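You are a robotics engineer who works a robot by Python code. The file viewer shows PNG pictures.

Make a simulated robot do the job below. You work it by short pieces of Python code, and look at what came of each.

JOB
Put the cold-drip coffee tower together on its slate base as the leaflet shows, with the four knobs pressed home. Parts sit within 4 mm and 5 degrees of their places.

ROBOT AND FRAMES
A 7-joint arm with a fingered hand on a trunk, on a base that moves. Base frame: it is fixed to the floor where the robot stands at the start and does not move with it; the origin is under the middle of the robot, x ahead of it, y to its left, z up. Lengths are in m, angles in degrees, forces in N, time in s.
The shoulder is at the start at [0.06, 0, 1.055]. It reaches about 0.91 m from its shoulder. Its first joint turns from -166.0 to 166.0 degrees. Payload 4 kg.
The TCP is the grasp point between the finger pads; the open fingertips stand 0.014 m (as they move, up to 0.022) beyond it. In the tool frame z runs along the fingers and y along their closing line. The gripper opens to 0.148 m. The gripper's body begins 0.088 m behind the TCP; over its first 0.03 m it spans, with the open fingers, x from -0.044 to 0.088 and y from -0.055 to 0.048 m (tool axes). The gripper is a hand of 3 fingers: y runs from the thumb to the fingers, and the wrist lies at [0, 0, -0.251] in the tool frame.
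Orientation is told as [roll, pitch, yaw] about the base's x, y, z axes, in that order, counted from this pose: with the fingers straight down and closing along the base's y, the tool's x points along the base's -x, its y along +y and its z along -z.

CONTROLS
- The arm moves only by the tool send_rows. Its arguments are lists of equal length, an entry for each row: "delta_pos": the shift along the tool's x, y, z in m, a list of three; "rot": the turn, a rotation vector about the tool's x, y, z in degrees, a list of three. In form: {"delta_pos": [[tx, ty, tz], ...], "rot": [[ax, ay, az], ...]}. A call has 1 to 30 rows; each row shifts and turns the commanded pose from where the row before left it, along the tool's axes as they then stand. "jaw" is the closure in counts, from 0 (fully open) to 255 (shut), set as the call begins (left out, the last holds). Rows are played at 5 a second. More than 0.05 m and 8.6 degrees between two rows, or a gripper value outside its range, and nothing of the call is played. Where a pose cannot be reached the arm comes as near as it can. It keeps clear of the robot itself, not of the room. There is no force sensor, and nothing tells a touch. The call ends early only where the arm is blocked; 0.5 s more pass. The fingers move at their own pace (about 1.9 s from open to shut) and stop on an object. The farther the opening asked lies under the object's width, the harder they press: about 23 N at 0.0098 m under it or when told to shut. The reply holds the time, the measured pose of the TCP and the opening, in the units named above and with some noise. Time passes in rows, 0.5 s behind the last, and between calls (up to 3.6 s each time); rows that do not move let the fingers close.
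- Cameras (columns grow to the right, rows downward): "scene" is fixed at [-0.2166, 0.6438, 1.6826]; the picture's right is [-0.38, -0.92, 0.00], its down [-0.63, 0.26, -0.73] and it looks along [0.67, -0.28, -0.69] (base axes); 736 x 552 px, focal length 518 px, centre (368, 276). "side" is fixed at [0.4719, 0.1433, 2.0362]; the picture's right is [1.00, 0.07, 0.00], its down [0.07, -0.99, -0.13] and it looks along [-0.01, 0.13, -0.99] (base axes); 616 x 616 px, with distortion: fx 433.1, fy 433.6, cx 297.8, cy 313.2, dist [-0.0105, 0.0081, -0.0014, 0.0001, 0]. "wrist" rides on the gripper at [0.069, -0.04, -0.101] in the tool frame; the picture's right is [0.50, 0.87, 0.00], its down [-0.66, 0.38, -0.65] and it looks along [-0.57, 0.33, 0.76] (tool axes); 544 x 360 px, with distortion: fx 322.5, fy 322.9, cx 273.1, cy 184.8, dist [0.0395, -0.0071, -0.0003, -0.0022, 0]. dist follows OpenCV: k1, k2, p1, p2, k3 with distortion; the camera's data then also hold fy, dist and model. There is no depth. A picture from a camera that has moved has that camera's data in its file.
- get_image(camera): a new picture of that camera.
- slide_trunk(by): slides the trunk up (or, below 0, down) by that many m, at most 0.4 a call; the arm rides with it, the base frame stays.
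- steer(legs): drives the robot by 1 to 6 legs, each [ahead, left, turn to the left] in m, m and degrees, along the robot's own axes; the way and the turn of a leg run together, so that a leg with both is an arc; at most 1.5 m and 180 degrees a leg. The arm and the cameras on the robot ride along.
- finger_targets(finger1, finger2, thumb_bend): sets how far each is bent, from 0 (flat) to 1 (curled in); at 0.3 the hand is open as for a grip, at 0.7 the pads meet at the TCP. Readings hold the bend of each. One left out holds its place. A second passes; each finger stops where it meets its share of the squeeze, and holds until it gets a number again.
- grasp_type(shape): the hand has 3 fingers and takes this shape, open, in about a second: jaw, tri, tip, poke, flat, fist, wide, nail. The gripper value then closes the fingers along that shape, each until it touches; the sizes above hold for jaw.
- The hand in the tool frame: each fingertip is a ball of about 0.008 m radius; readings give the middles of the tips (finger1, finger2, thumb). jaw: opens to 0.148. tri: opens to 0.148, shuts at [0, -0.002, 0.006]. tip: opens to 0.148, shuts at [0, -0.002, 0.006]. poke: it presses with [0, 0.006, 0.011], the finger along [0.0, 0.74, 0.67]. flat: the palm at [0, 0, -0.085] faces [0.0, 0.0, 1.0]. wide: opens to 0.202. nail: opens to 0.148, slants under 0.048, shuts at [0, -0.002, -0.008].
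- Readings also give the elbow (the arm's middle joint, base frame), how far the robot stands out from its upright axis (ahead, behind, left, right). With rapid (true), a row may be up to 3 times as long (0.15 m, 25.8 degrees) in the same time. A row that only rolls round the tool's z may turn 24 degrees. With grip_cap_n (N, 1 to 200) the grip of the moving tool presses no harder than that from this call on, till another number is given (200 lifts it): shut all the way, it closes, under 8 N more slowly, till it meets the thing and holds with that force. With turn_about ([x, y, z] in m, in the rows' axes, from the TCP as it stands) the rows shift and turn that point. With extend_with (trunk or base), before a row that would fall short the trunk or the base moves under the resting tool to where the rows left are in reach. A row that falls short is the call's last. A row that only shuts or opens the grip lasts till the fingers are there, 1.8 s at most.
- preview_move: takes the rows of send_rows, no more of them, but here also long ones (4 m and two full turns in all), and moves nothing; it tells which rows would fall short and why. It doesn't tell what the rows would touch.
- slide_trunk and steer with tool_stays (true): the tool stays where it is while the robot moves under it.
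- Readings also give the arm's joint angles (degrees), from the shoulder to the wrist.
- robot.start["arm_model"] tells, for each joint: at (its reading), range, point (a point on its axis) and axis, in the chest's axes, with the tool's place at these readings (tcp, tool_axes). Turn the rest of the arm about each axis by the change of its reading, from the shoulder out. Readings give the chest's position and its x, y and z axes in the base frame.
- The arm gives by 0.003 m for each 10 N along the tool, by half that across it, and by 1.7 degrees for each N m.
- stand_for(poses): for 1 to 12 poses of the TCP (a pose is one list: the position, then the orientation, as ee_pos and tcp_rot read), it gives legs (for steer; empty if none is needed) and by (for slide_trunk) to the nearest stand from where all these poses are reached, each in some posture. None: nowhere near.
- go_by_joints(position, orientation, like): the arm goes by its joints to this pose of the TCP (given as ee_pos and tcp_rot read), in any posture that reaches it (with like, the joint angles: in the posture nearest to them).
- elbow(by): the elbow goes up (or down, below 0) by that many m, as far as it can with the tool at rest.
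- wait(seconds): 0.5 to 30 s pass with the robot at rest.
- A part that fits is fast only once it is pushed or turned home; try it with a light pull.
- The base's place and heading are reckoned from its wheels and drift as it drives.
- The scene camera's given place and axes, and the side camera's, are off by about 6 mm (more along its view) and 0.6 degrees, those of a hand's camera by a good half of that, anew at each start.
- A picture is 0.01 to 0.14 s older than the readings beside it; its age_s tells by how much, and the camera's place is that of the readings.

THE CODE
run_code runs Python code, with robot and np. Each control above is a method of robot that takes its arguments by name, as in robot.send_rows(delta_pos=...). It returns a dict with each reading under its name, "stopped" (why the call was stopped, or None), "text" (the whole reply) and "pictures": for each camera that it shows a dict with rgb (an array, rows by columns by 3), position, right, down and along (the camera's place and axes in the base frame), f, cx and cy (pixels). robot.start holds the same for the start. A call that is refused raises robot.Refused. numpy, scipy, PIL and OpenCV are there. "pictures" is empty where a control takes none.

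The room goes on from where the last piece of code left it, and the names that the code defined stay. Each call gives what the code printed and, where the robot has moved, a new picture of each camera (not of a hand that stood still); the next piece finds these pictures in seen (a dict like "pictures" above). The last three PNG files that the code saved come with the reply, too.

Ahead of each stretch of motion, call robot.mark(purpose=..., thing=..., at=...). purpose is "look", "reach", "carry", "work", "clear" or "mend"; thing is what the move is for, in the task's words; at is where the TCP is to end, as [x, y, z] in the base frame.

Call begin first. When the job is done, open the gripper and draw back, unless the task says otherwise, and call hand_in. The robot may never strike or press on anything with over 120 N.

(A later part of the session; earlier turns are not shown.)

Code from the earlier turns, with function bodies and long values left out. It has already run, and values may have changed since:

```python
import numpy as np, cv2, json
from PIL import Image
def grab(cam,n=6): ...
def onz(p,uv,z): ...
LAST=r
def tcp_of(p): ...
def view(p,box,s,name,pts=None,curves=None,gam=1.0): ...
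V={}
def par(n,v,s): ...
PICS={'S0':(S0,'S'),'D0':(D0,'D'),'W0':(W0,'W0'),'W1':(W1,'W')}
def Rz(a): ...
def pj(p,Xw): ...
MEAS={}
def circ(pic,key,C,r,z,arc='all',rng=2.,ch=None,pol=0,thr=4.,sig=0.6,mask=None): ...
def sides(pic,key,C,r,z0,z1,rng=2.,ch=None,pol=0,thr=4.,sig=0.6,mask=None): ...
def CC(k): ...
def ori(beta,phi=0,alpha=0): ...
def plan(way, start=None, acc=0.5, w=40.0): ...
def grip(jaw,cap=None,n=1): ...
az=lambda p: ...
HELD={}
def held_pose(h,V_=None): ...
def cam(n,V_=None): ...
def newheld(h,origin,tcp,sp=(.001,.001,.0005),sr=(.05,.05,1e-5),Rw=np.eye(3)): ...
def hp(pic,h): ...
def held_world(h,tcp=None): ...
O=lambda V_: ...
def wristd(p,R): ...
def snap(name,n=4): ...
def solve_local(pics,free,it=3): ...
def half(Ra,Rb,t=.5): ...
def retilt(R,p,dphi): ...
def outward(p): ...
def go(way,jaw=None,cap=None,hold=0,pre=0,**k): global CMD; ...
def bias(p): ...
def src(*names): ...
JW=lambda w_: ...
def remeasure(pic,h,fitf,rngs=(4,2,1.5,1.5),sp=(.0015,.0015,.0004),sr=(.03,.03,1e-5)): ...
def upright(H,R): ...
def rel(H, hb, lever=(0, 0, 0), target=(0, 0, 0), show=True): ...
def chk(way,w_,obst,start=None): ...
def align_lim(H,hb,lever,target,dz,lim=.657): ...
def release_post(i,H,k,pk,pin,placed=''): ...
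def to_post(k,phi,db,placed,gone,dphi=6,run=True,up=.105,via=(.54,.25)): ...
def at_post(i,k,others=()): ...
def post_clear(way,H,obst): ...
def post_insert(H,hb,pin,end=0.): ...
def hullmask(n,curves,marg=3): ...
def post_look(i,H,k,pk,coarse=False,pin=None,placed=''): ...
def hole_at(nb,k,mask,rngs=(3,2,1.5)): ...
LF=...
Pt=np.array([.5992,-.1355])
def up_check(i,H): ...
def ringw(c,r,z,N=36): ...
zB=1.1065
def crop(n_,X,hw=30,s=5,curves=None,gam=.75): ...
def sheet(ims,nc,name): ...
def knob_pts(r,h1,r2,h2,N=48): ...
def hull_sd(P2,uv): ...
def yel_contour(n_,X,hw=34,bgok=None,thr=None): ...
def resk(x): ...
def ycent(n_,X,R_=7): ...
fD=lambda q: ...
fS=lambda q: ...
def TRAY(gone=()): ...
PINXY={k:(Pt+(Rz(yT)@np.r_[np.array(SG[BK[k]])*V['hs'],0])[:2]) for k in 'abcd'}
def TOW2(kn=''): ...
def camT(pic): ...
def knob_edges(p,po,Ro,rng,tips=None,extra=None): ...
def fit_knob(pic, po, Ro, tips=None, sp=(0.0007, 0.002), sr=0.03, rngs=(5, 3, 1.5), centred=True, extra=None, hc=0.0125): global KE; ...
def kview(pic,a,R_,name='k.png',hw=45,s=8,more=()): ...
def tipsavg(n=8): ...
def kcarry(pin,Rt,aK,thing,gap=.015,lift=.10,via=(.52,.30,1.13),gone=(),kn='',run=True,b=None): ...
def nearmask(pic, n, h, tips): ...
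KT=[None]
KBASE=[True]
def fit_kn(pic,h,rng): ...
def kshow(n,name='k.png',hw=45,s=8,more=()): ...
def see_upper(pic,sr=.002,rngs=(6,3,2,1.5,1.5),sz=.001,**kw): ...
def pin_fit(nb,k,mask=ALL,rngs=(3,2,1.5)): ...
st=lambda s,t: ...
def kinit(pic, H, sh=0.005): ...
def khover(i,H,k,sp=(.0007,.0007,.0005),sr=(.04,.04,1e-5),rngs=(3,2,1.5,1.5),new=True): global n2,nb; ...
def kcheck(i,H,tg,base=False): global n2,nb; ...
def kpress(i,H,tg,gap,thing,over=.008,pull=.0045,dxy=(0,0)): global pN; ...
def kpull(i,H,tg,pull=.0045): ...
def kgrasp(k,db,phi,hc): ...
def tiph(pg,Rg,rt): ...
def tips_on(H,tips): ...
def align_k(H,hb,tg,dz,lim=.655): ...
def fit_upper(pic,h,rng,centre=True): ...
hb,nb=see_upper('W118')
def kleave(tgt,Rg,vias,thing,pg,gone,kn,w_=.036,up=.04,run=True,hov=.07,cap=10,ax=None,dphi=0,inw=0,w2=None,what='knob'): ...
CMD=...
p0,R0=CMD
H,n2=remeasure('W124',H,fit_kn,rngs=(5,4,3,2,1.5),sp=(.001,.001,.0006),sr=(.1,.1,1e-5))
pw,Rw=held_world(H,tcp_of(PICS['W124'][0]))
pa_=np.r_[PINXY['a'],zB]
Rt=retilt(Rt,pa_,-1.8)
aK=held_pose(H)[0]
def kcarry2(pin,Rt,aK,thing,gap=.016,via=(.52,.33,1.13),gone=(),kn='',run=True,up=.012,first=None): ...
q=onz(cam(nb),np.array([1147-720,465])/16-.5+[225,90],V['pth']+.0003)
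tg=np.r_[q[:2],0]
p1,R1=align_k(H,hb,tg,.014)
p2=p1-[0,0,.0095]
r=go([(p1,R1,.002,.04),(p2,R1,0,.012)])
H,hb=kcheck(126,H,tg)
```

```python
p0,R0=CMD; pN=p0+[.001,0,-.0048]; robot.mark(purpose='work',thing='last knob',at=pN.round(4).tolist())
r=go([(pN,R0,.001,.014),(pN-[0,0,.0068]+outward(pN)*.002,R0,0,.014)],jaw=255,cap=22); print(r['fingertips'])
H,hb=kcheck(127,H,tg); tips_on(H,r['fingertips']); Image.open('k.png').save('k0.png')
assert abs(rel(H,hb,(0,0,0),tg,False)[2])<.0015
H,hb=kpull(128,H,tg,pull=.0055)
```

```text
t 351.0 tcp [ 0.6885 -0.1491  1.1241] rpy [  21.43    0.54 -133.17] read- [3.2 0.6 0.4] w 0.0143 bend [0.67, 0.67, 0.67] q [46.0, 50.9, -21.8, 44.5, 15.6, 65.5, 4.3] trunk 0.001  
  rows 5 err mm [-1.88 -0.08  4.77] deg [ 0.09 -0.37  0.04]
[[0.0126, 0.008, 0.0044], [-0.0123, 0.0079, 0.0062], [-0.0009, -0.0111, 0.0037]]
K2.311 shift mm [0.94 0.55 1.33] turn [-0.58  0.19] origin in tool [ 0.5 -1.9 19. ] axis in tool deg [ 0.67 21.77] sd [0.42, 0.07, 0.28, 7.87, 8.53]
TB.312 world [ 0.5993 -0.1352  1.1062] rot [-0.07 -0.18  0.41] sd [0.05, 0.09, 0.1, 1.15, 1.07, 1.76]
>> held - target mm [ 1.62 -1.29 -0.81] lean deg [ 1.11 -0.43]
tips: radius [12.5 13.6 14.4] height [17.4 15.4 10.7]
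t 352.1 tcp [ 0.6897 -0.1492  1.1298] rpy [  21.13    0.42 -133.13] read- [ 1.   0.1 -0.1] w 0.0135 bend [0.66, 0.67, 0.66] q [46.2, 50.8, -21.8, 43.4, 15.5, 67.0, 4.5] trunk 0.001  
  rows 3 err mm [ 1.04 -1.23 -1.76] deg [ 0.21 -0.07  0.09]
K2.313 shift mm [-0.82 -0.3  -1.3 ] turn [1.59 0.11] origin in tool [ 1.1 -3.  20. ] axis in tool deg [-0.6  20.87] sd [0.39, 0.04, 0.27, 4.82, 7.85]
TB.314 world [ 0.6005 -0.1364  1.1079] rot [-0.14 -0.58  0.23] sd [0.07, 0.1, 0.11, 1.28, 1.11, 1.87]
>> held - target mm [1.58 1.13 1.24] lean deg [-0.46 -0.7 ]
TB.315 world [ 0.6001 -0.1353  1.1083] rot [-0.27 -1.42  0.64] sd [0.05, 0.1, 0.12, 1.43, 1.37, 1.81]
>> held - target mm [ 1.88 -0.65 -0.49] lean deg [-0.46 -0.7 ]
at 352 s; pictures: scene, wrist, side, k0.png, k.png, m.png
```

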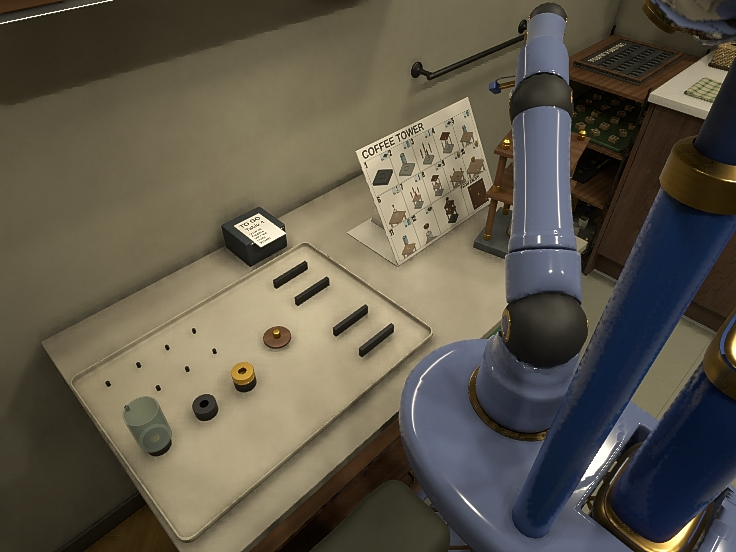

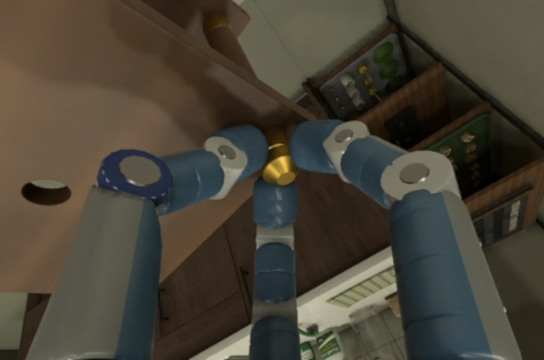

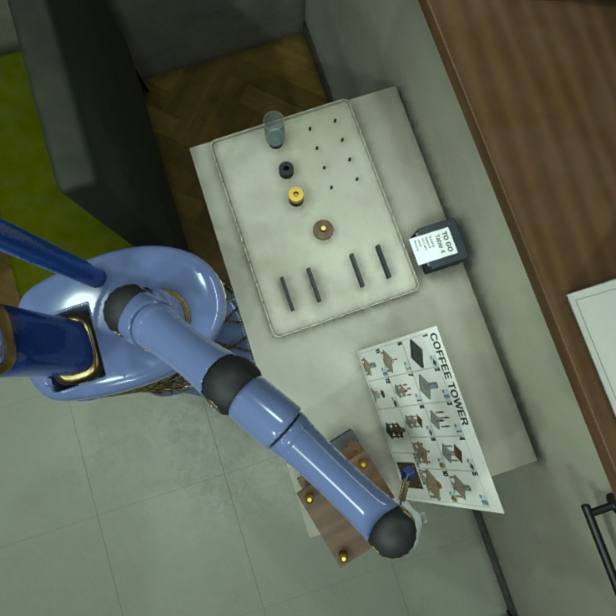

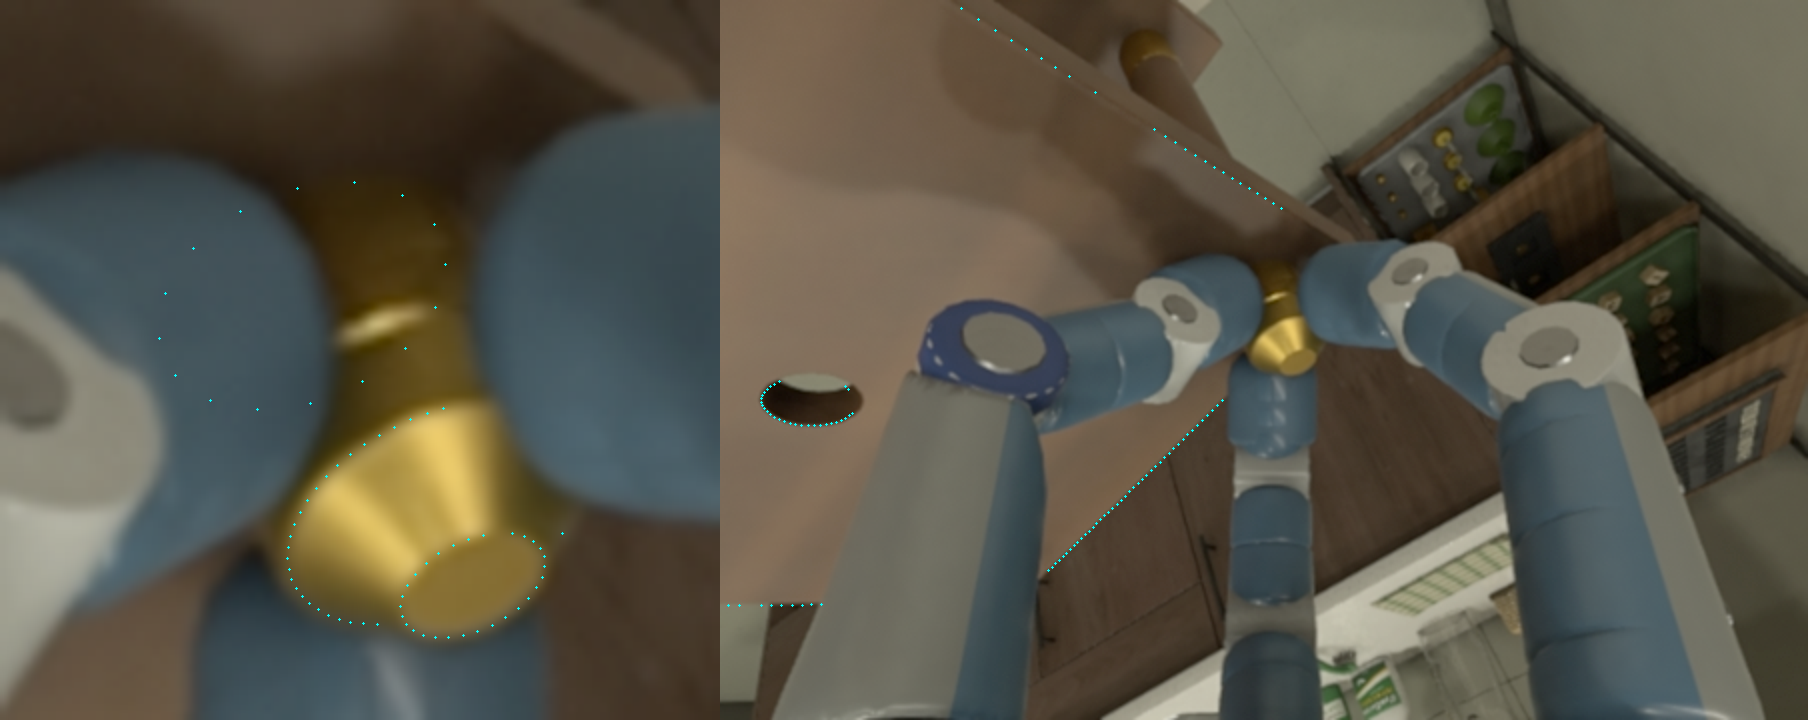

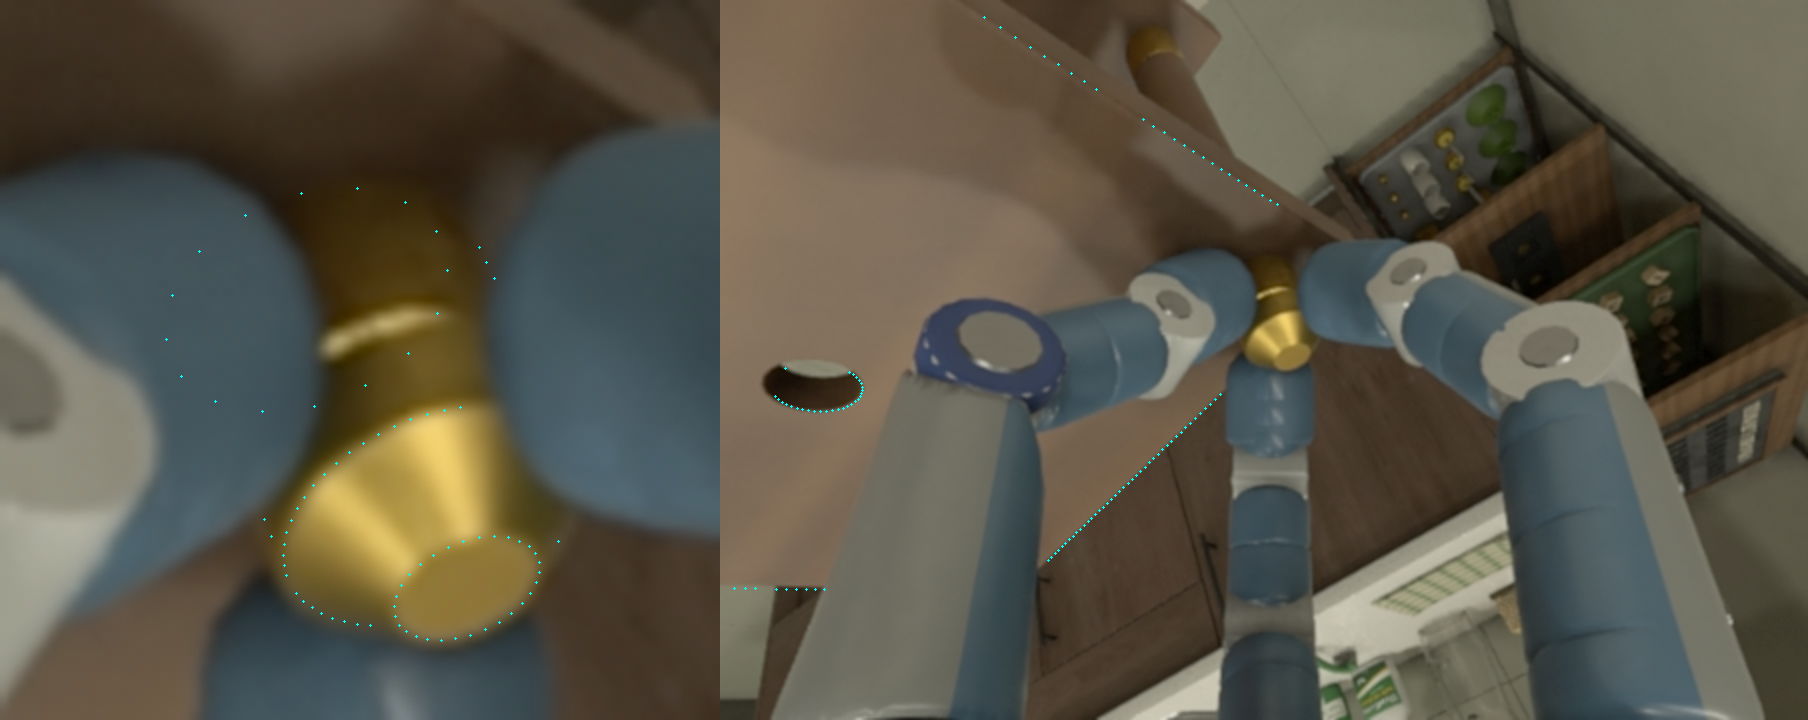

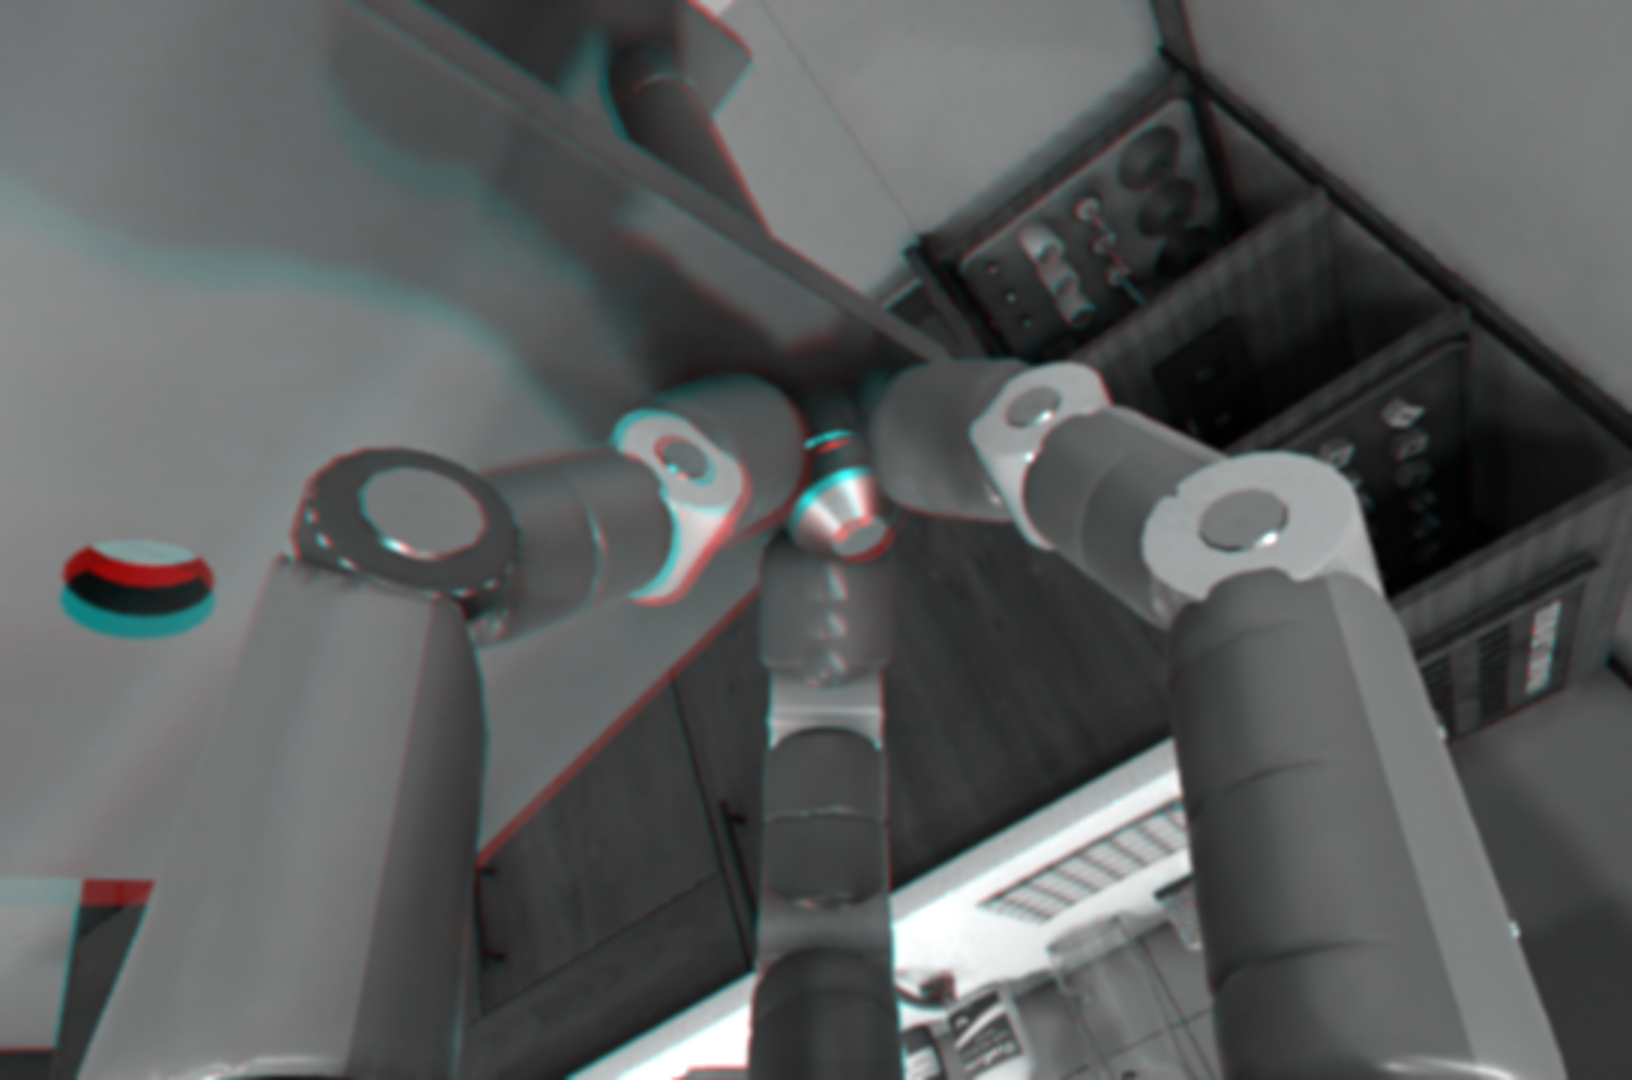

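```python
r=go([(pN-[0,0,.001],CMD[1],0,.02)])
GK=['k1','k2','k3','k4']
cv_=CC('valve')(V); zv0=.8500; c=np.r_[cv_,zv0+.011]; a=az(c); Rg=ori(a+112,1.5,a); pg=c-Rg[:,2]*.006; tgt=pg+bias(pg)*[.6,.6,1.4]
p0,R0=CMD; R1=retilt(R0,p0,1.5); pU=p0+[0,0,.024]-outward(p0)*.002
way=[(pU+[0,0,.03]-outward(p0)*.03,R1,.025,.2),([.60,.10,1.19],half(R1,Rg,.25),.1,.24),([.48,.48,1.06],half(R1,Rg,.8),.2,.24),(tgt+[0,0,.07],Rg,.04,.24),(tgt,Rg,0,.1)]
ob={**TRAY(GK+['valve']),**TOW2('abcd'),**LF}; print(wristd(pU,R1))
cl=chk(way,.062,ob,start=(pU,R1)); assert min(cl.values())>3 and max(wristd(*o) for o in plan(way,(pU,R1)))<.657
robot.mark(purpose='clear',thing='last knob',at=pU.round(4).tolist())
r=grip(JW(.024),10)
r=go([(pU,R1,0,.1)])
robot.mark(purpose='reach',thing='valve',at=pg.round(4).tolist())
r=go(way,jaw=JW(.062))
snap('W129'); PICS['D129']=(grab('side',24),'D'); PICS['S129']=(grab('scene',24),'S')
view(cam('W129'),(120,20,420,260),4,'o.png',None,[ringw(cv_,V['va_r'],zv0),ringw(cv_,V['va_r'],zv0+.016),ringw(cv_,V['va_hr'],zv0+.016,20)],.75)
Image.fromarray(np.hstack([view(cam(n_),(475,110,600,275),5.5,None,gam=.8) for n_ in ('S121','S129')])).save('m.png')
```

```text
t 352.8 tcp [ 0.6884 -0.147   1.1255] rpy [  21.2     0.36 -133.23] read- [ 2.5 -1.7  0.9] w 0.0142 bend [0.66, 0.67, 0.66] q [46.1, 50.5, -21.8, 44.7, 15.5, 65.8, 4.3] trunk 0.001  
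  rows 2 err mm [-0.32  0.92  0.41] deg [ 0.11 -0.08 -0.  ]
0.6359914412268004
max reach 0.636 rows 24 [('board', 14.0), ('pina', 22.9), ('smh', 23.3), ('pinb', 24.5), ('lid', 59.0)]
t 354.0 tcp [ 0.6885 -0.1472  1.1254] rpy [  21.19    0.33 -133.22] read- [ 2.6 -1.7  0.8] w 0.0231 bend [0.64, 0.64, 0.64] q [46.0, 50.5, -21.8, 44.7, 15.5, 65.8, 4.3] trunk 0.001  
  tips [[0.0173, 0.009, 0.0059], [-0.0169, 0.0102, 0.0053], [0.0001, -0.0173, 0.0052]]
t 355.0 tcp [ 0.6861 -0.1475  1.1476] rpy [  22.5     0.53 -133.11] read- [3.6 0.4 1. ] w 0.0233 bend [0.64, 0.64, 0.63] q [45.9, 48.7, -22.0, 44.4, 15.2, 66.6, 4.4] trunk 0.001  
  rows 3 err mm [-0.88 -0.73 -1.53] deg [0.19 0.1  0.1 ]
t 360.2 tcp [0.4237 0.6335 0.8673] rpy [  1.48   0.41 -46.02] read- [1.7 1.9 0.4] w 0.0625 bend [0.53, 0.53, 0.53] q [-23.7, 48.1, 8.5, 94.8, -10.4, 36.4, 15.4] trunk 0.001  
  rows 24 err mm [-1.25 -2.25 -1.14] deg [ 0.14  0.14 -0.02]
o.png origin 120 20 scale 4
at 360 s; pictures: scene, wrist, side, o.png, m.png
```

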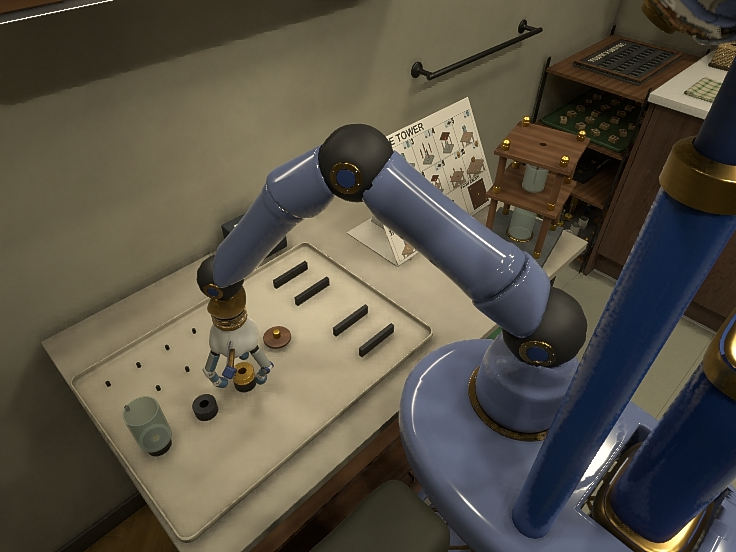

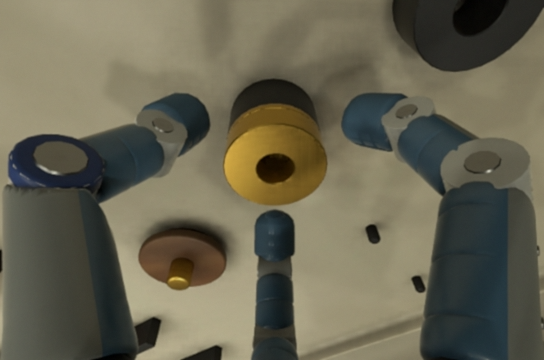

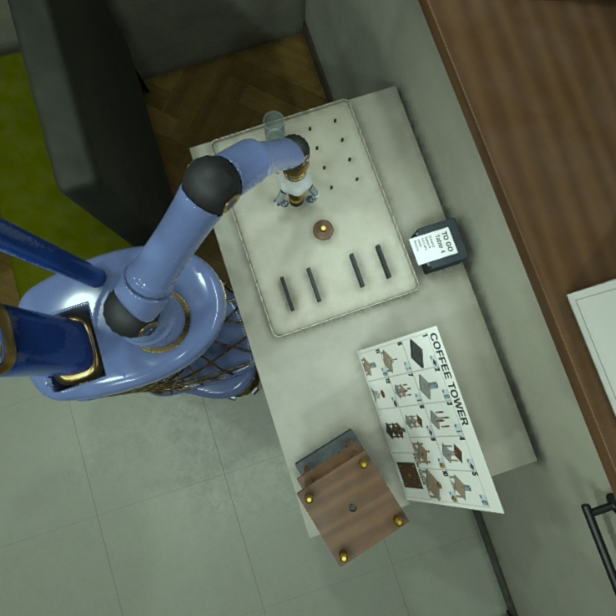

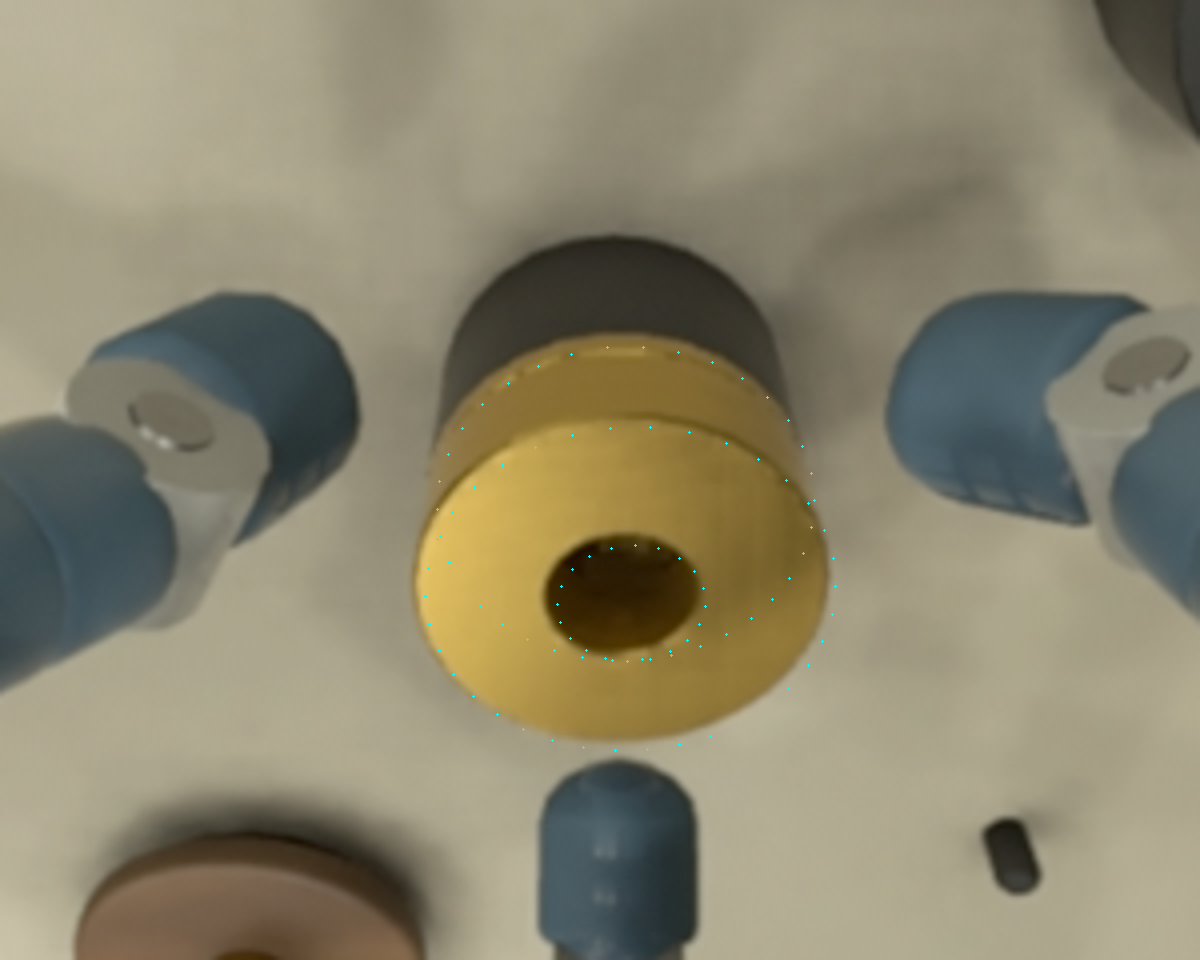

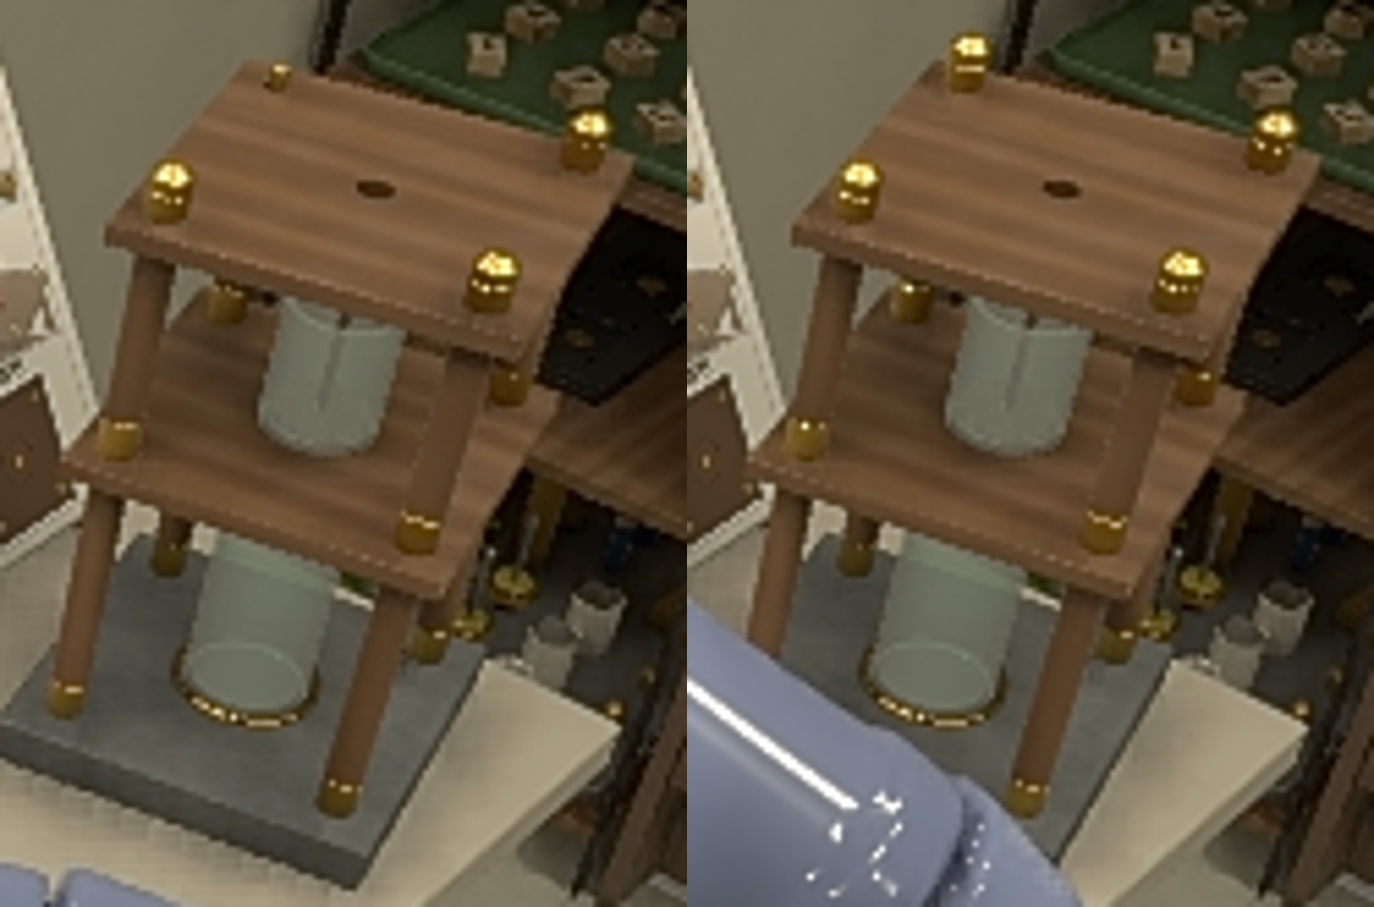

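```python
par('vh',.0165,.001); par('vr',.0217,.0002); par('vhr',.0079,.0004)
VM=[None]
def fit_va(pic,h,rng):
    n=hp(pic,h); m=nearmask(pic,n,h,KT[0])
    circ(n,'tf',O,'vr','vh','far',rng,ch=[-.5,-.5,1],pol=1,thr=3,mask=m,sig=.4)
    circ(n,'hole',O,'vhr','vh','all',rng,ch=[.5,.5,0],pol=0,thr=4,mask=m,sig=.35)
    circ(n,'tn',O,lambda V_:V_['vr']-.0002,'vh','near',min(rng,2.5),ch=[.5,.5,0],pol=0,thr=4,mask=m,sig=.8)
    if KBASE[0]: circ(n,'base',O,'vr',0,'near',rng,ch=[-.5,-.5,1],pol=1,thr=3,mask=m,sig=.4)
    sides(n,'sd',O,'vr',0,'vh',rng,ch=[-.5,-.5,1],pol=1,thr=3,mask=m,sig=.4)
    return n
newheld('VA',np.r_[cv_,zv0],tcp_of(PICS['W129'][0])); KT[0]=np.array(r['fingertips']); KBASE[0]=True
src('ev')
H,n2=remeasure('W129','VA',fit_va,rngs=(6,4,2,1.5),sp=(.002,.002,.001),sr=(.003,.003,1e-5))
solve_local([n2],['h'+H+'_','vh']); print(V['vh'],V['vhr'],V['vr']); print(held_pose(H)[0],held_world(H,tcp_of(PICS['W129'][0]))[0]); kshow(n2,hw=80,s=5); tips_on(H,r['fingertips'])
```

```text
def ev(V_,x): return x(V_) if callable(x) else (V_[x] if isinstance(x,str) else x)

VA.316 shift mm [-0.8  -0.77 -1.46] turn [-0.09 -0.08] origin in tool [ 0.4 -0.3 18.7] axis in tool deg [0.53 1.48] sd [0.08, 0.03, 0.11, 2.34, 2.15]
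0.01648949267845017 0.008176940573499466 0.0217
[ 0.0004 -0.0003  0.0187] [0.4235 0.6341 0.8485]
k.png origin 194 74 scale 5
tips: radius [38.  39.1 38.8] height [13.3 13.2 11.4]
at 360 s; pictures: k.png
```

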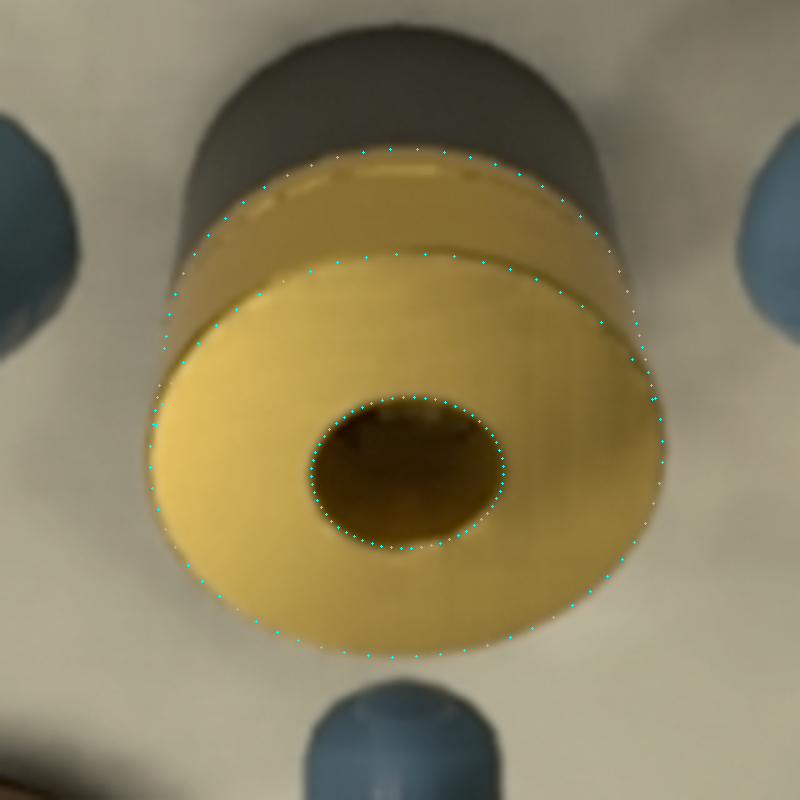

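```python
p0,R0=CMD
r=go([(p0-[0,0,.0015],R0,0,.02)],jaw=255,cap=7,hold=2); print(r['fingertips'])
assert .035<r['width']<.047
p0,R0=CMD; robot.mark(purpose='carry',thing='valve',at=[*Pt.round(4).tolist(),1.124])
r=go([(p0+[0,0,.02],R0,.005,.05),(p0+[0,0,.06],R0,0,.14)],cap=12)
snap('W130',6); KT[0]=np.array(r['fingertips']); PICS['S130']=(grab('scene',24),'S')
po,Ro=held_pose(H); HELD['VA']['p']=po-[0,0,.0012]; HELD['VA']['R']=Ro
H,n2=remeasure('W130','VA',fit_va,rngs=(5,3,2,1.5),sp=(.0015,.0015,.001),sr=(.02,.02,1e-5)); kshow(n2,hw=80,s=5); tips_on(H,r['fingertips'])
pw,Rw=held_world(H,tcp_of(PICS['W130'][0])); print(pw,np.degrees(Rw[:2,2])); uv=pj(cam('S130'),[pw])[0]
view(cam('S130'),(uv[0]-30,uv[1]-30,uv[0]+30,uv[1]+45),13,'m.png',{str(d_):pw-[0,0,d_/1000] for d_ in (10,20)},[ringw(pw,V['vr'],pw[2],24)],.8)
```

```text
t 361.3 tcp [0.4247 0.634  0.8662] rpy [  1.49   0.42 -45.91] read- [1.6 1.7 0.5] w 0.041 bend [0.59, 0.59, 0.58] q [-23.6, 48.2, 8.5, 94.7, -10.4, 36.2, 15.4] trunk 0.001  
  rows 3 err mm [-0.31 -1.77 -0.75] deg [0.16 0.14 0.09]
[[0.0237, 0.0146, 0.0062], [-0.0238, 0.0146, 0.0055], [-0.0002, -0.0294, 0.0058]]
t 362.7 tcp [0.4246 0.6341 0.9264] rpy [  1.5    0.35 -45.92] read- [1.7 1.3 1. ] w 0.0402 bend [0.6, 0.6, 0.59] q [-22.9, 41.2, 9.6, 95.0, -9.1, 42.9, 14.6] trunk 0.001  
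  rows 5 err mm [-0.41 -1.65 -0.45] deg [0.11 0.08 0.08]
VA.317 shift mm [-0.77 -0.58  0.08] turn [-0.25 -0.56] origin in tool [ 0.4 -1.2 17.4] axis in tool deg [0.88 1.44] sd [0.09, 0.03, 0.13, 4.21, 3.3]
k.png origin 192 74 scale 5
tips: radius [25.8 27.6 26.9] height [11.8 11.9 11.2]
[0.4237 0.634  0.909 ] [-0.4125  0.3365]
m.png origin 208 327 scale 13
at 363 s; pictures: scene, wrist, side, k.png, m.png
```

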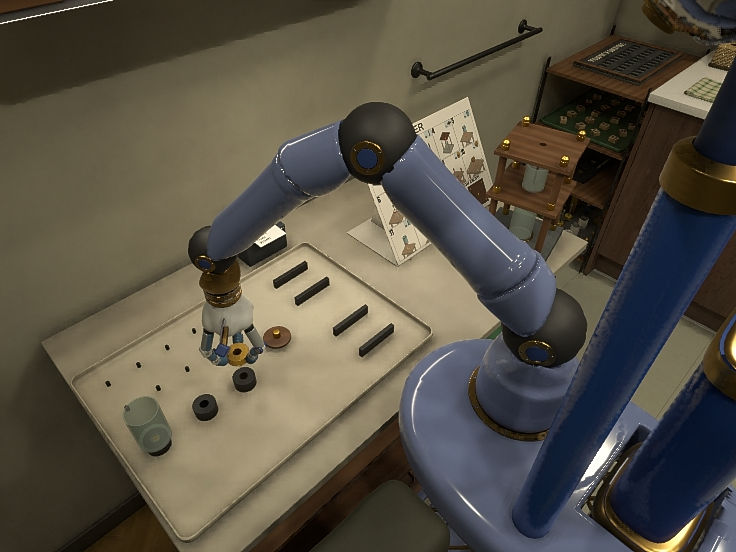

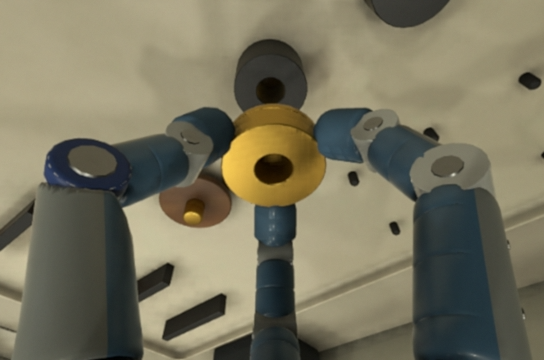

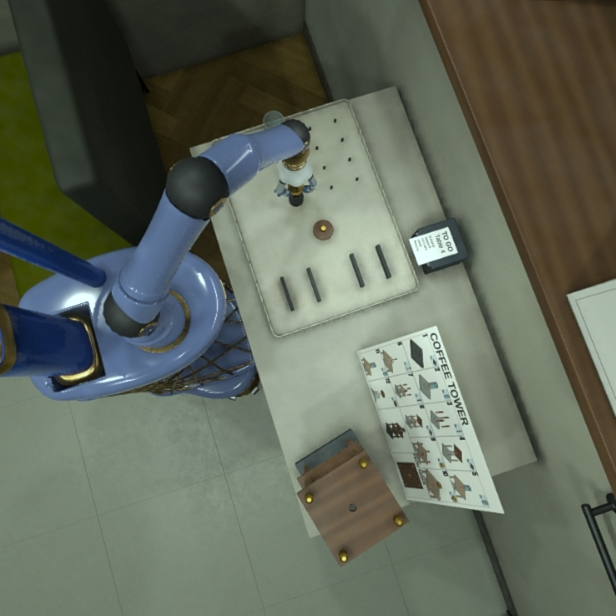

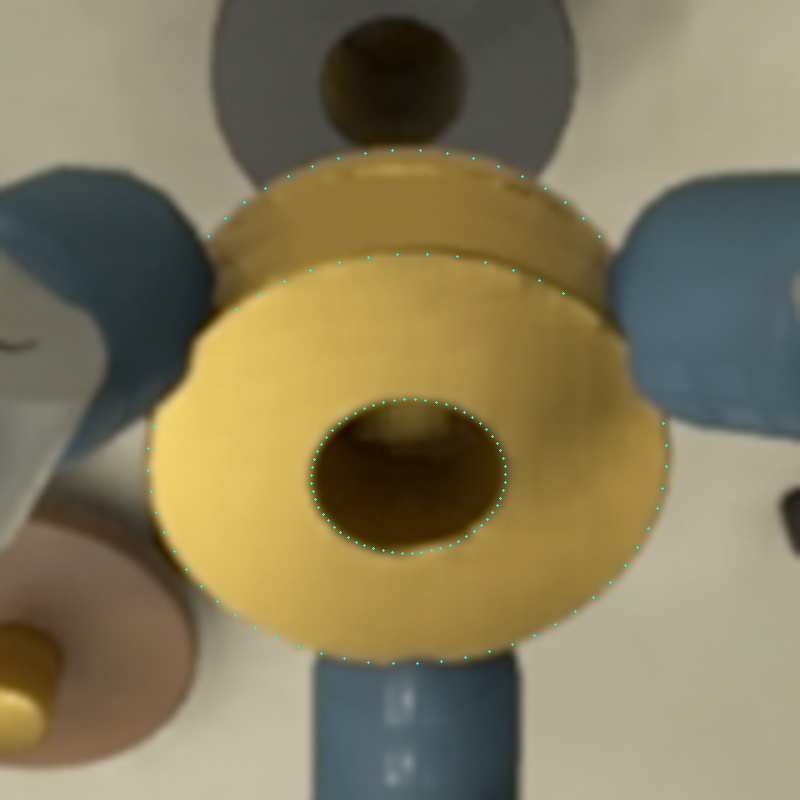

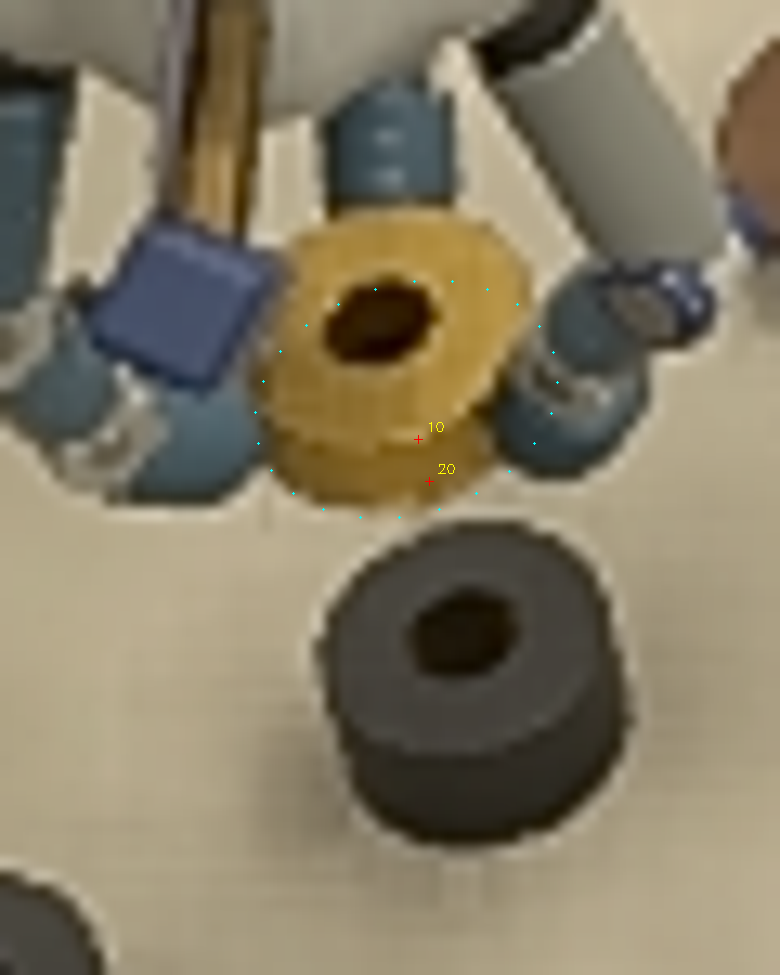

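```python
pT=np.r_[Pt,zB]; Rt=upright(H,Rz(az(pT)-az(CMD[0]))@CMD[1]); Rt=retilt(Rt,pT,.6); po,Ro=held_pose(H); ph_=pT+[0,0,.026]-Rt@po; ph_=ph_+bias(ph_)
p0,R0=CMD; d=np.array([np.cos(np.radians(125)),np.sin(np.radians(125)),0])
way=[(p0+[0,0,.06],R0,.055,.2),([.50,.28,1.16],half(R0,Rt,.45),.2,.24),(ph_+d*.08+[0,0,.028],half(R0,Rt,.96),.06,.22),(ph_+[0,0,.010],Rt,.010,.14),(ph_,Rt,0,.08)]
cl=chk(way,.044,{**TRAY(GK+['valve']),**TOW2('abcd'),**LF}); out=plan(way,CMD); print(np.array([p+R@po for p,R in out])[-9:].round(3).tolist()); assert min(cl.values())>8 and max(wristd(*o) for o in out)<.6572
r=go(way)
def vcheck(i,H,base=True,name='k.png'):
    global n2,nb
    snap('W%d'%i,8); KT[0]=np.array(LAST['fingertips']); KBASE[0]=base
    H,n2=remeasure('W%d'%i,H,fit_va,rngs=(3,2,1.5,1.5),sp=(.001,.001,.0008),sr=(.02,.02,1e-5)); hb,nb=see_upper('W%d'%i,centre=False); rel(H,hb,(0,0,-.012),(0,0,0))
    po,Ro=held_pose(hb); pk,Rk=held_pose(H); f=lambda X:(X@Ro.T+po-pk)@Rk
    a_=kshow(n2,None,hw=72,s=5,more=[f(ringw((0,0),V['Bcr'],0,16))]); b_=view(cam(nb),(0,0,544,360),2,None,None,[f_(V) for (pc_,f_,n_,q,sg) in MEAS.values() if pc_==nb],.75)
    Image.fromarray(np.hstack([a_,b_])).save(name); return H,hb
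H,hb=vcheck(131,H)
```

```text
max reach 0.6546 rows 23 [('board', 29.4), ('pinb', 38.4), ('pind', 44.7), ('pina', 49.2), ('pinc', 50.4)]
[[0.528, 0.098, 1.152], [0.535, 0.055, 1.155], [0.542, 0.013, 1.157], [0.549, -0.029, 1.159], [0.559, -0.065, 1.158], [0.572, -0.094, 1.155], [0.587, -0.117, 1.149], [0.599, -0.134, 1.142], [0.601, -0.137, 1.134]]
t 367.8 tcp [ 0.5996 -0.1389  1.1505] rpy [   2.05    1.11 -135.32] read- [ 1.9 -0.2  0.7] w 0.0402 bend [0.61, 0.61, 0.59] q [53.1, 53.5, -24.1, 31.6, 20.2, 95.0, 1.8] trunk 0.001  
  rows 23 err mm [-1.28 -1.19 -0.4 ] deg [ 0.1  -0.12  0.21]
VA.318 shift mm [0.1  0.08 0.09] turn [ 0.32 -1.43] origin in tool [ 0.3 -0.8 17.3] axis in tool deg [1.64 0.19] sd [0.1, 0.04, 0.14, 4.4, 3.61]
TB.319 world [ 0.5998 -0.1353  1.1066] rot [-0.04 -0.04  0.53] sd [0.07, 0.08, 0.11, 1.55, 1.65, 1.1]
>> held - target mm [ 0.26 -3.38 14.59] lean deg [-0.81  1.79]
at 368 s; pictures: scene, wrist, side, k.png
```

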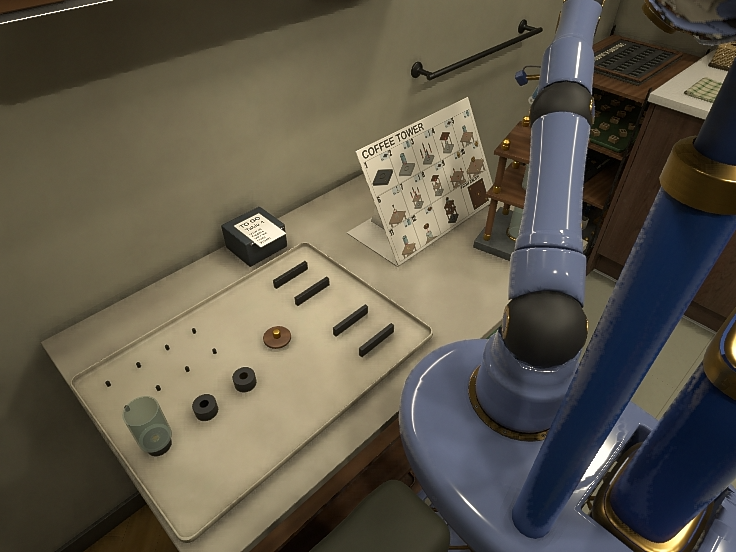

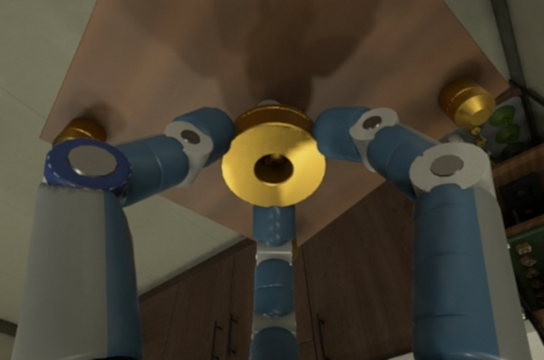

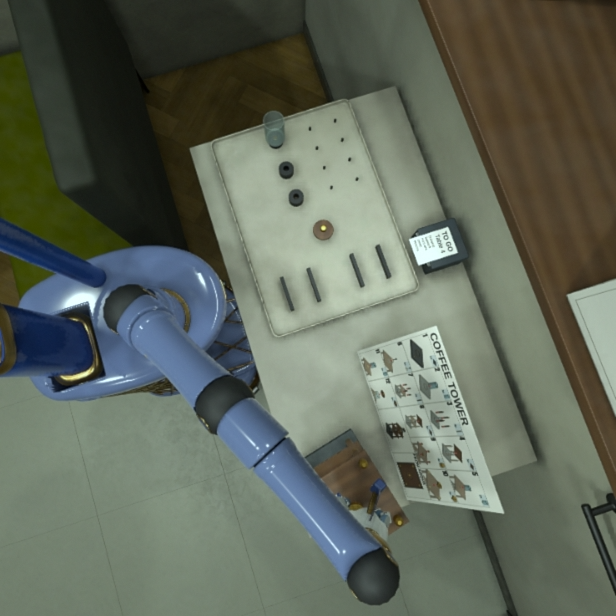

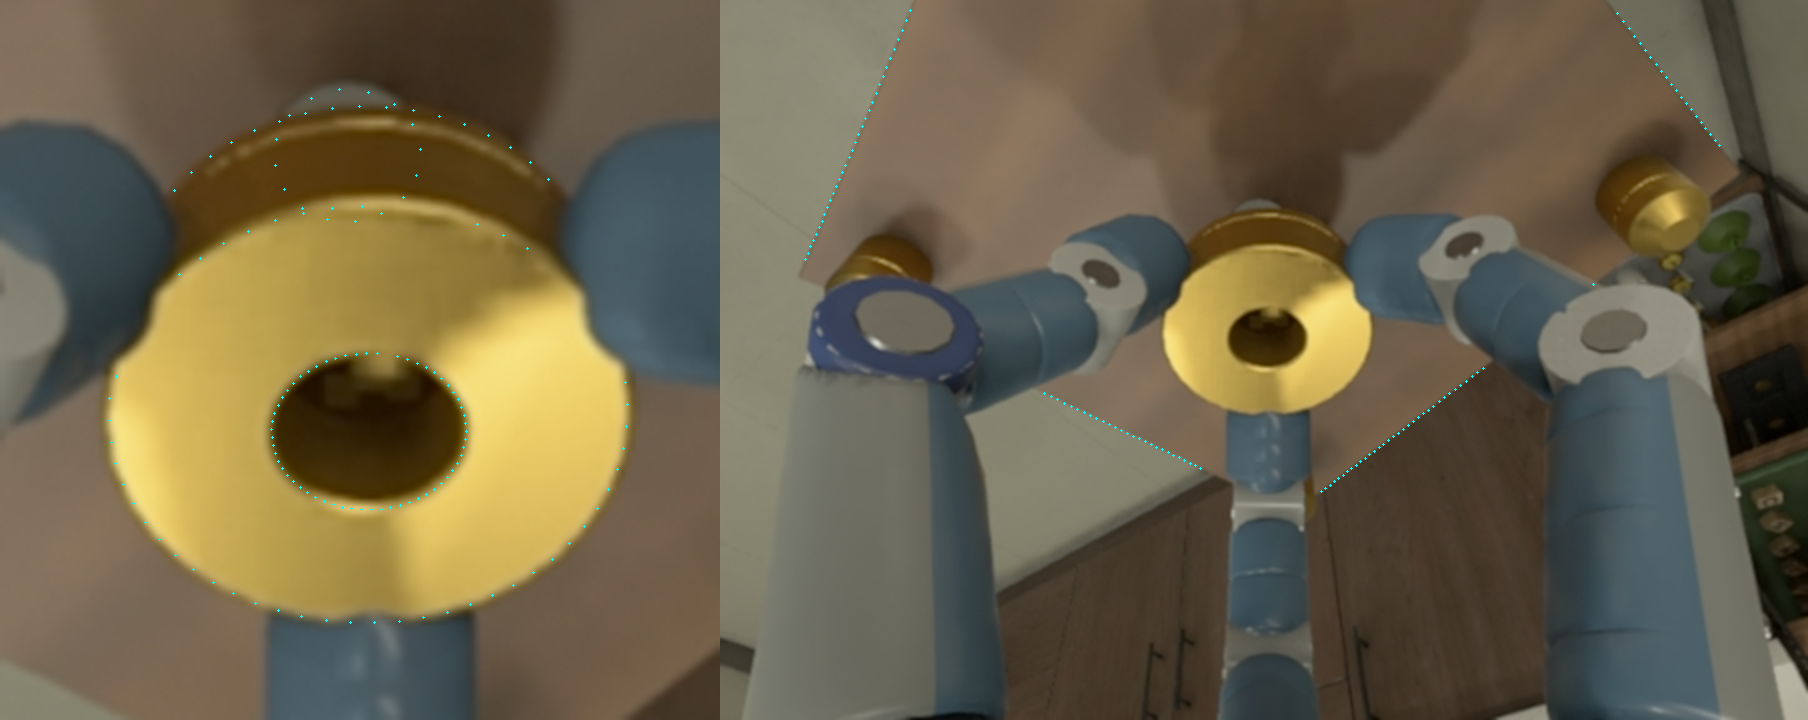

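```python
pc0=cam(nb)['position']; tg=np.r_[pc0[:2]/np.linalg.norm(pc0[:2])*.0003,0]
def align_l(H,hb,lever,tg,dz,frac=1.,lim=.655):
    d=rel(H,hb,lever,tg,False); po,Ro=held_pose(H); piv=CMD[0]+CMD[1]@(po+Ro@np.array(lever,float)); R=half(CMD[1],upright(H,CMD[1]),frac)
    for dph in np.arange(0,12,.2):
        R_=retilt(R,piv,dph); Q=R_@CMD[1].T; p=piv-d+[0,0,dz]+Q@(CMD[0]-piv)
        if wristd(p,R_)<lim: break
    print('left lean',round(dph,1),'tilt',np.degrees(np.arccos(-R_[2,2])).round(1)); return p,R_
p1,R1=align_l(H,hb,(0,0,-.012),tg,.007,frac=.6,lim=.656); p2=p1-[0,0,.015]
r=go([(p1,R1,.002,.04),(p2,R1,0,.014)])
H,hb=vcheck(132,H,base=False)
```

```text
left lean 0.0 tilt 1.7
t 369.7 tcp [ 0.6015 -0.1353  1.128 ] rpy [   0.88    1.4  -135.58] read- [ 1.9 -1.4  1.6] w 0.0402 bend [0.61, 0.61, 0.59] q [52.3, 53.5, -23.8, 35.6, 20.3, 92.2, 1.7] trunk 0.001  
  rows 7 err mm [ 0.57 -0.7  -0.29] deg [ 0.05  0.01 -0.02]
VA.320 shift mm [-0.7   0.14  0.8 ] turn [-0.01  0.58] origin in tool [ 0.9 -1.3 16.5] axis in tool deg [1.25 0.61] sd [0.16, 0.05, 0.2, 4.52, 4.56]
TB.321 world [ 0.6006 -0.1338  1.1058] rot [-0.17 -0.06  0.79] sd [0.07, 0.06, 0.11, 1.27, 1.71, 0.9]
>> held - target mm [ 1.17  0.17 -6.23] lean deg [-0.31  0.14]
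at 370 s; pictures: scene, wrist, side, k.png
```

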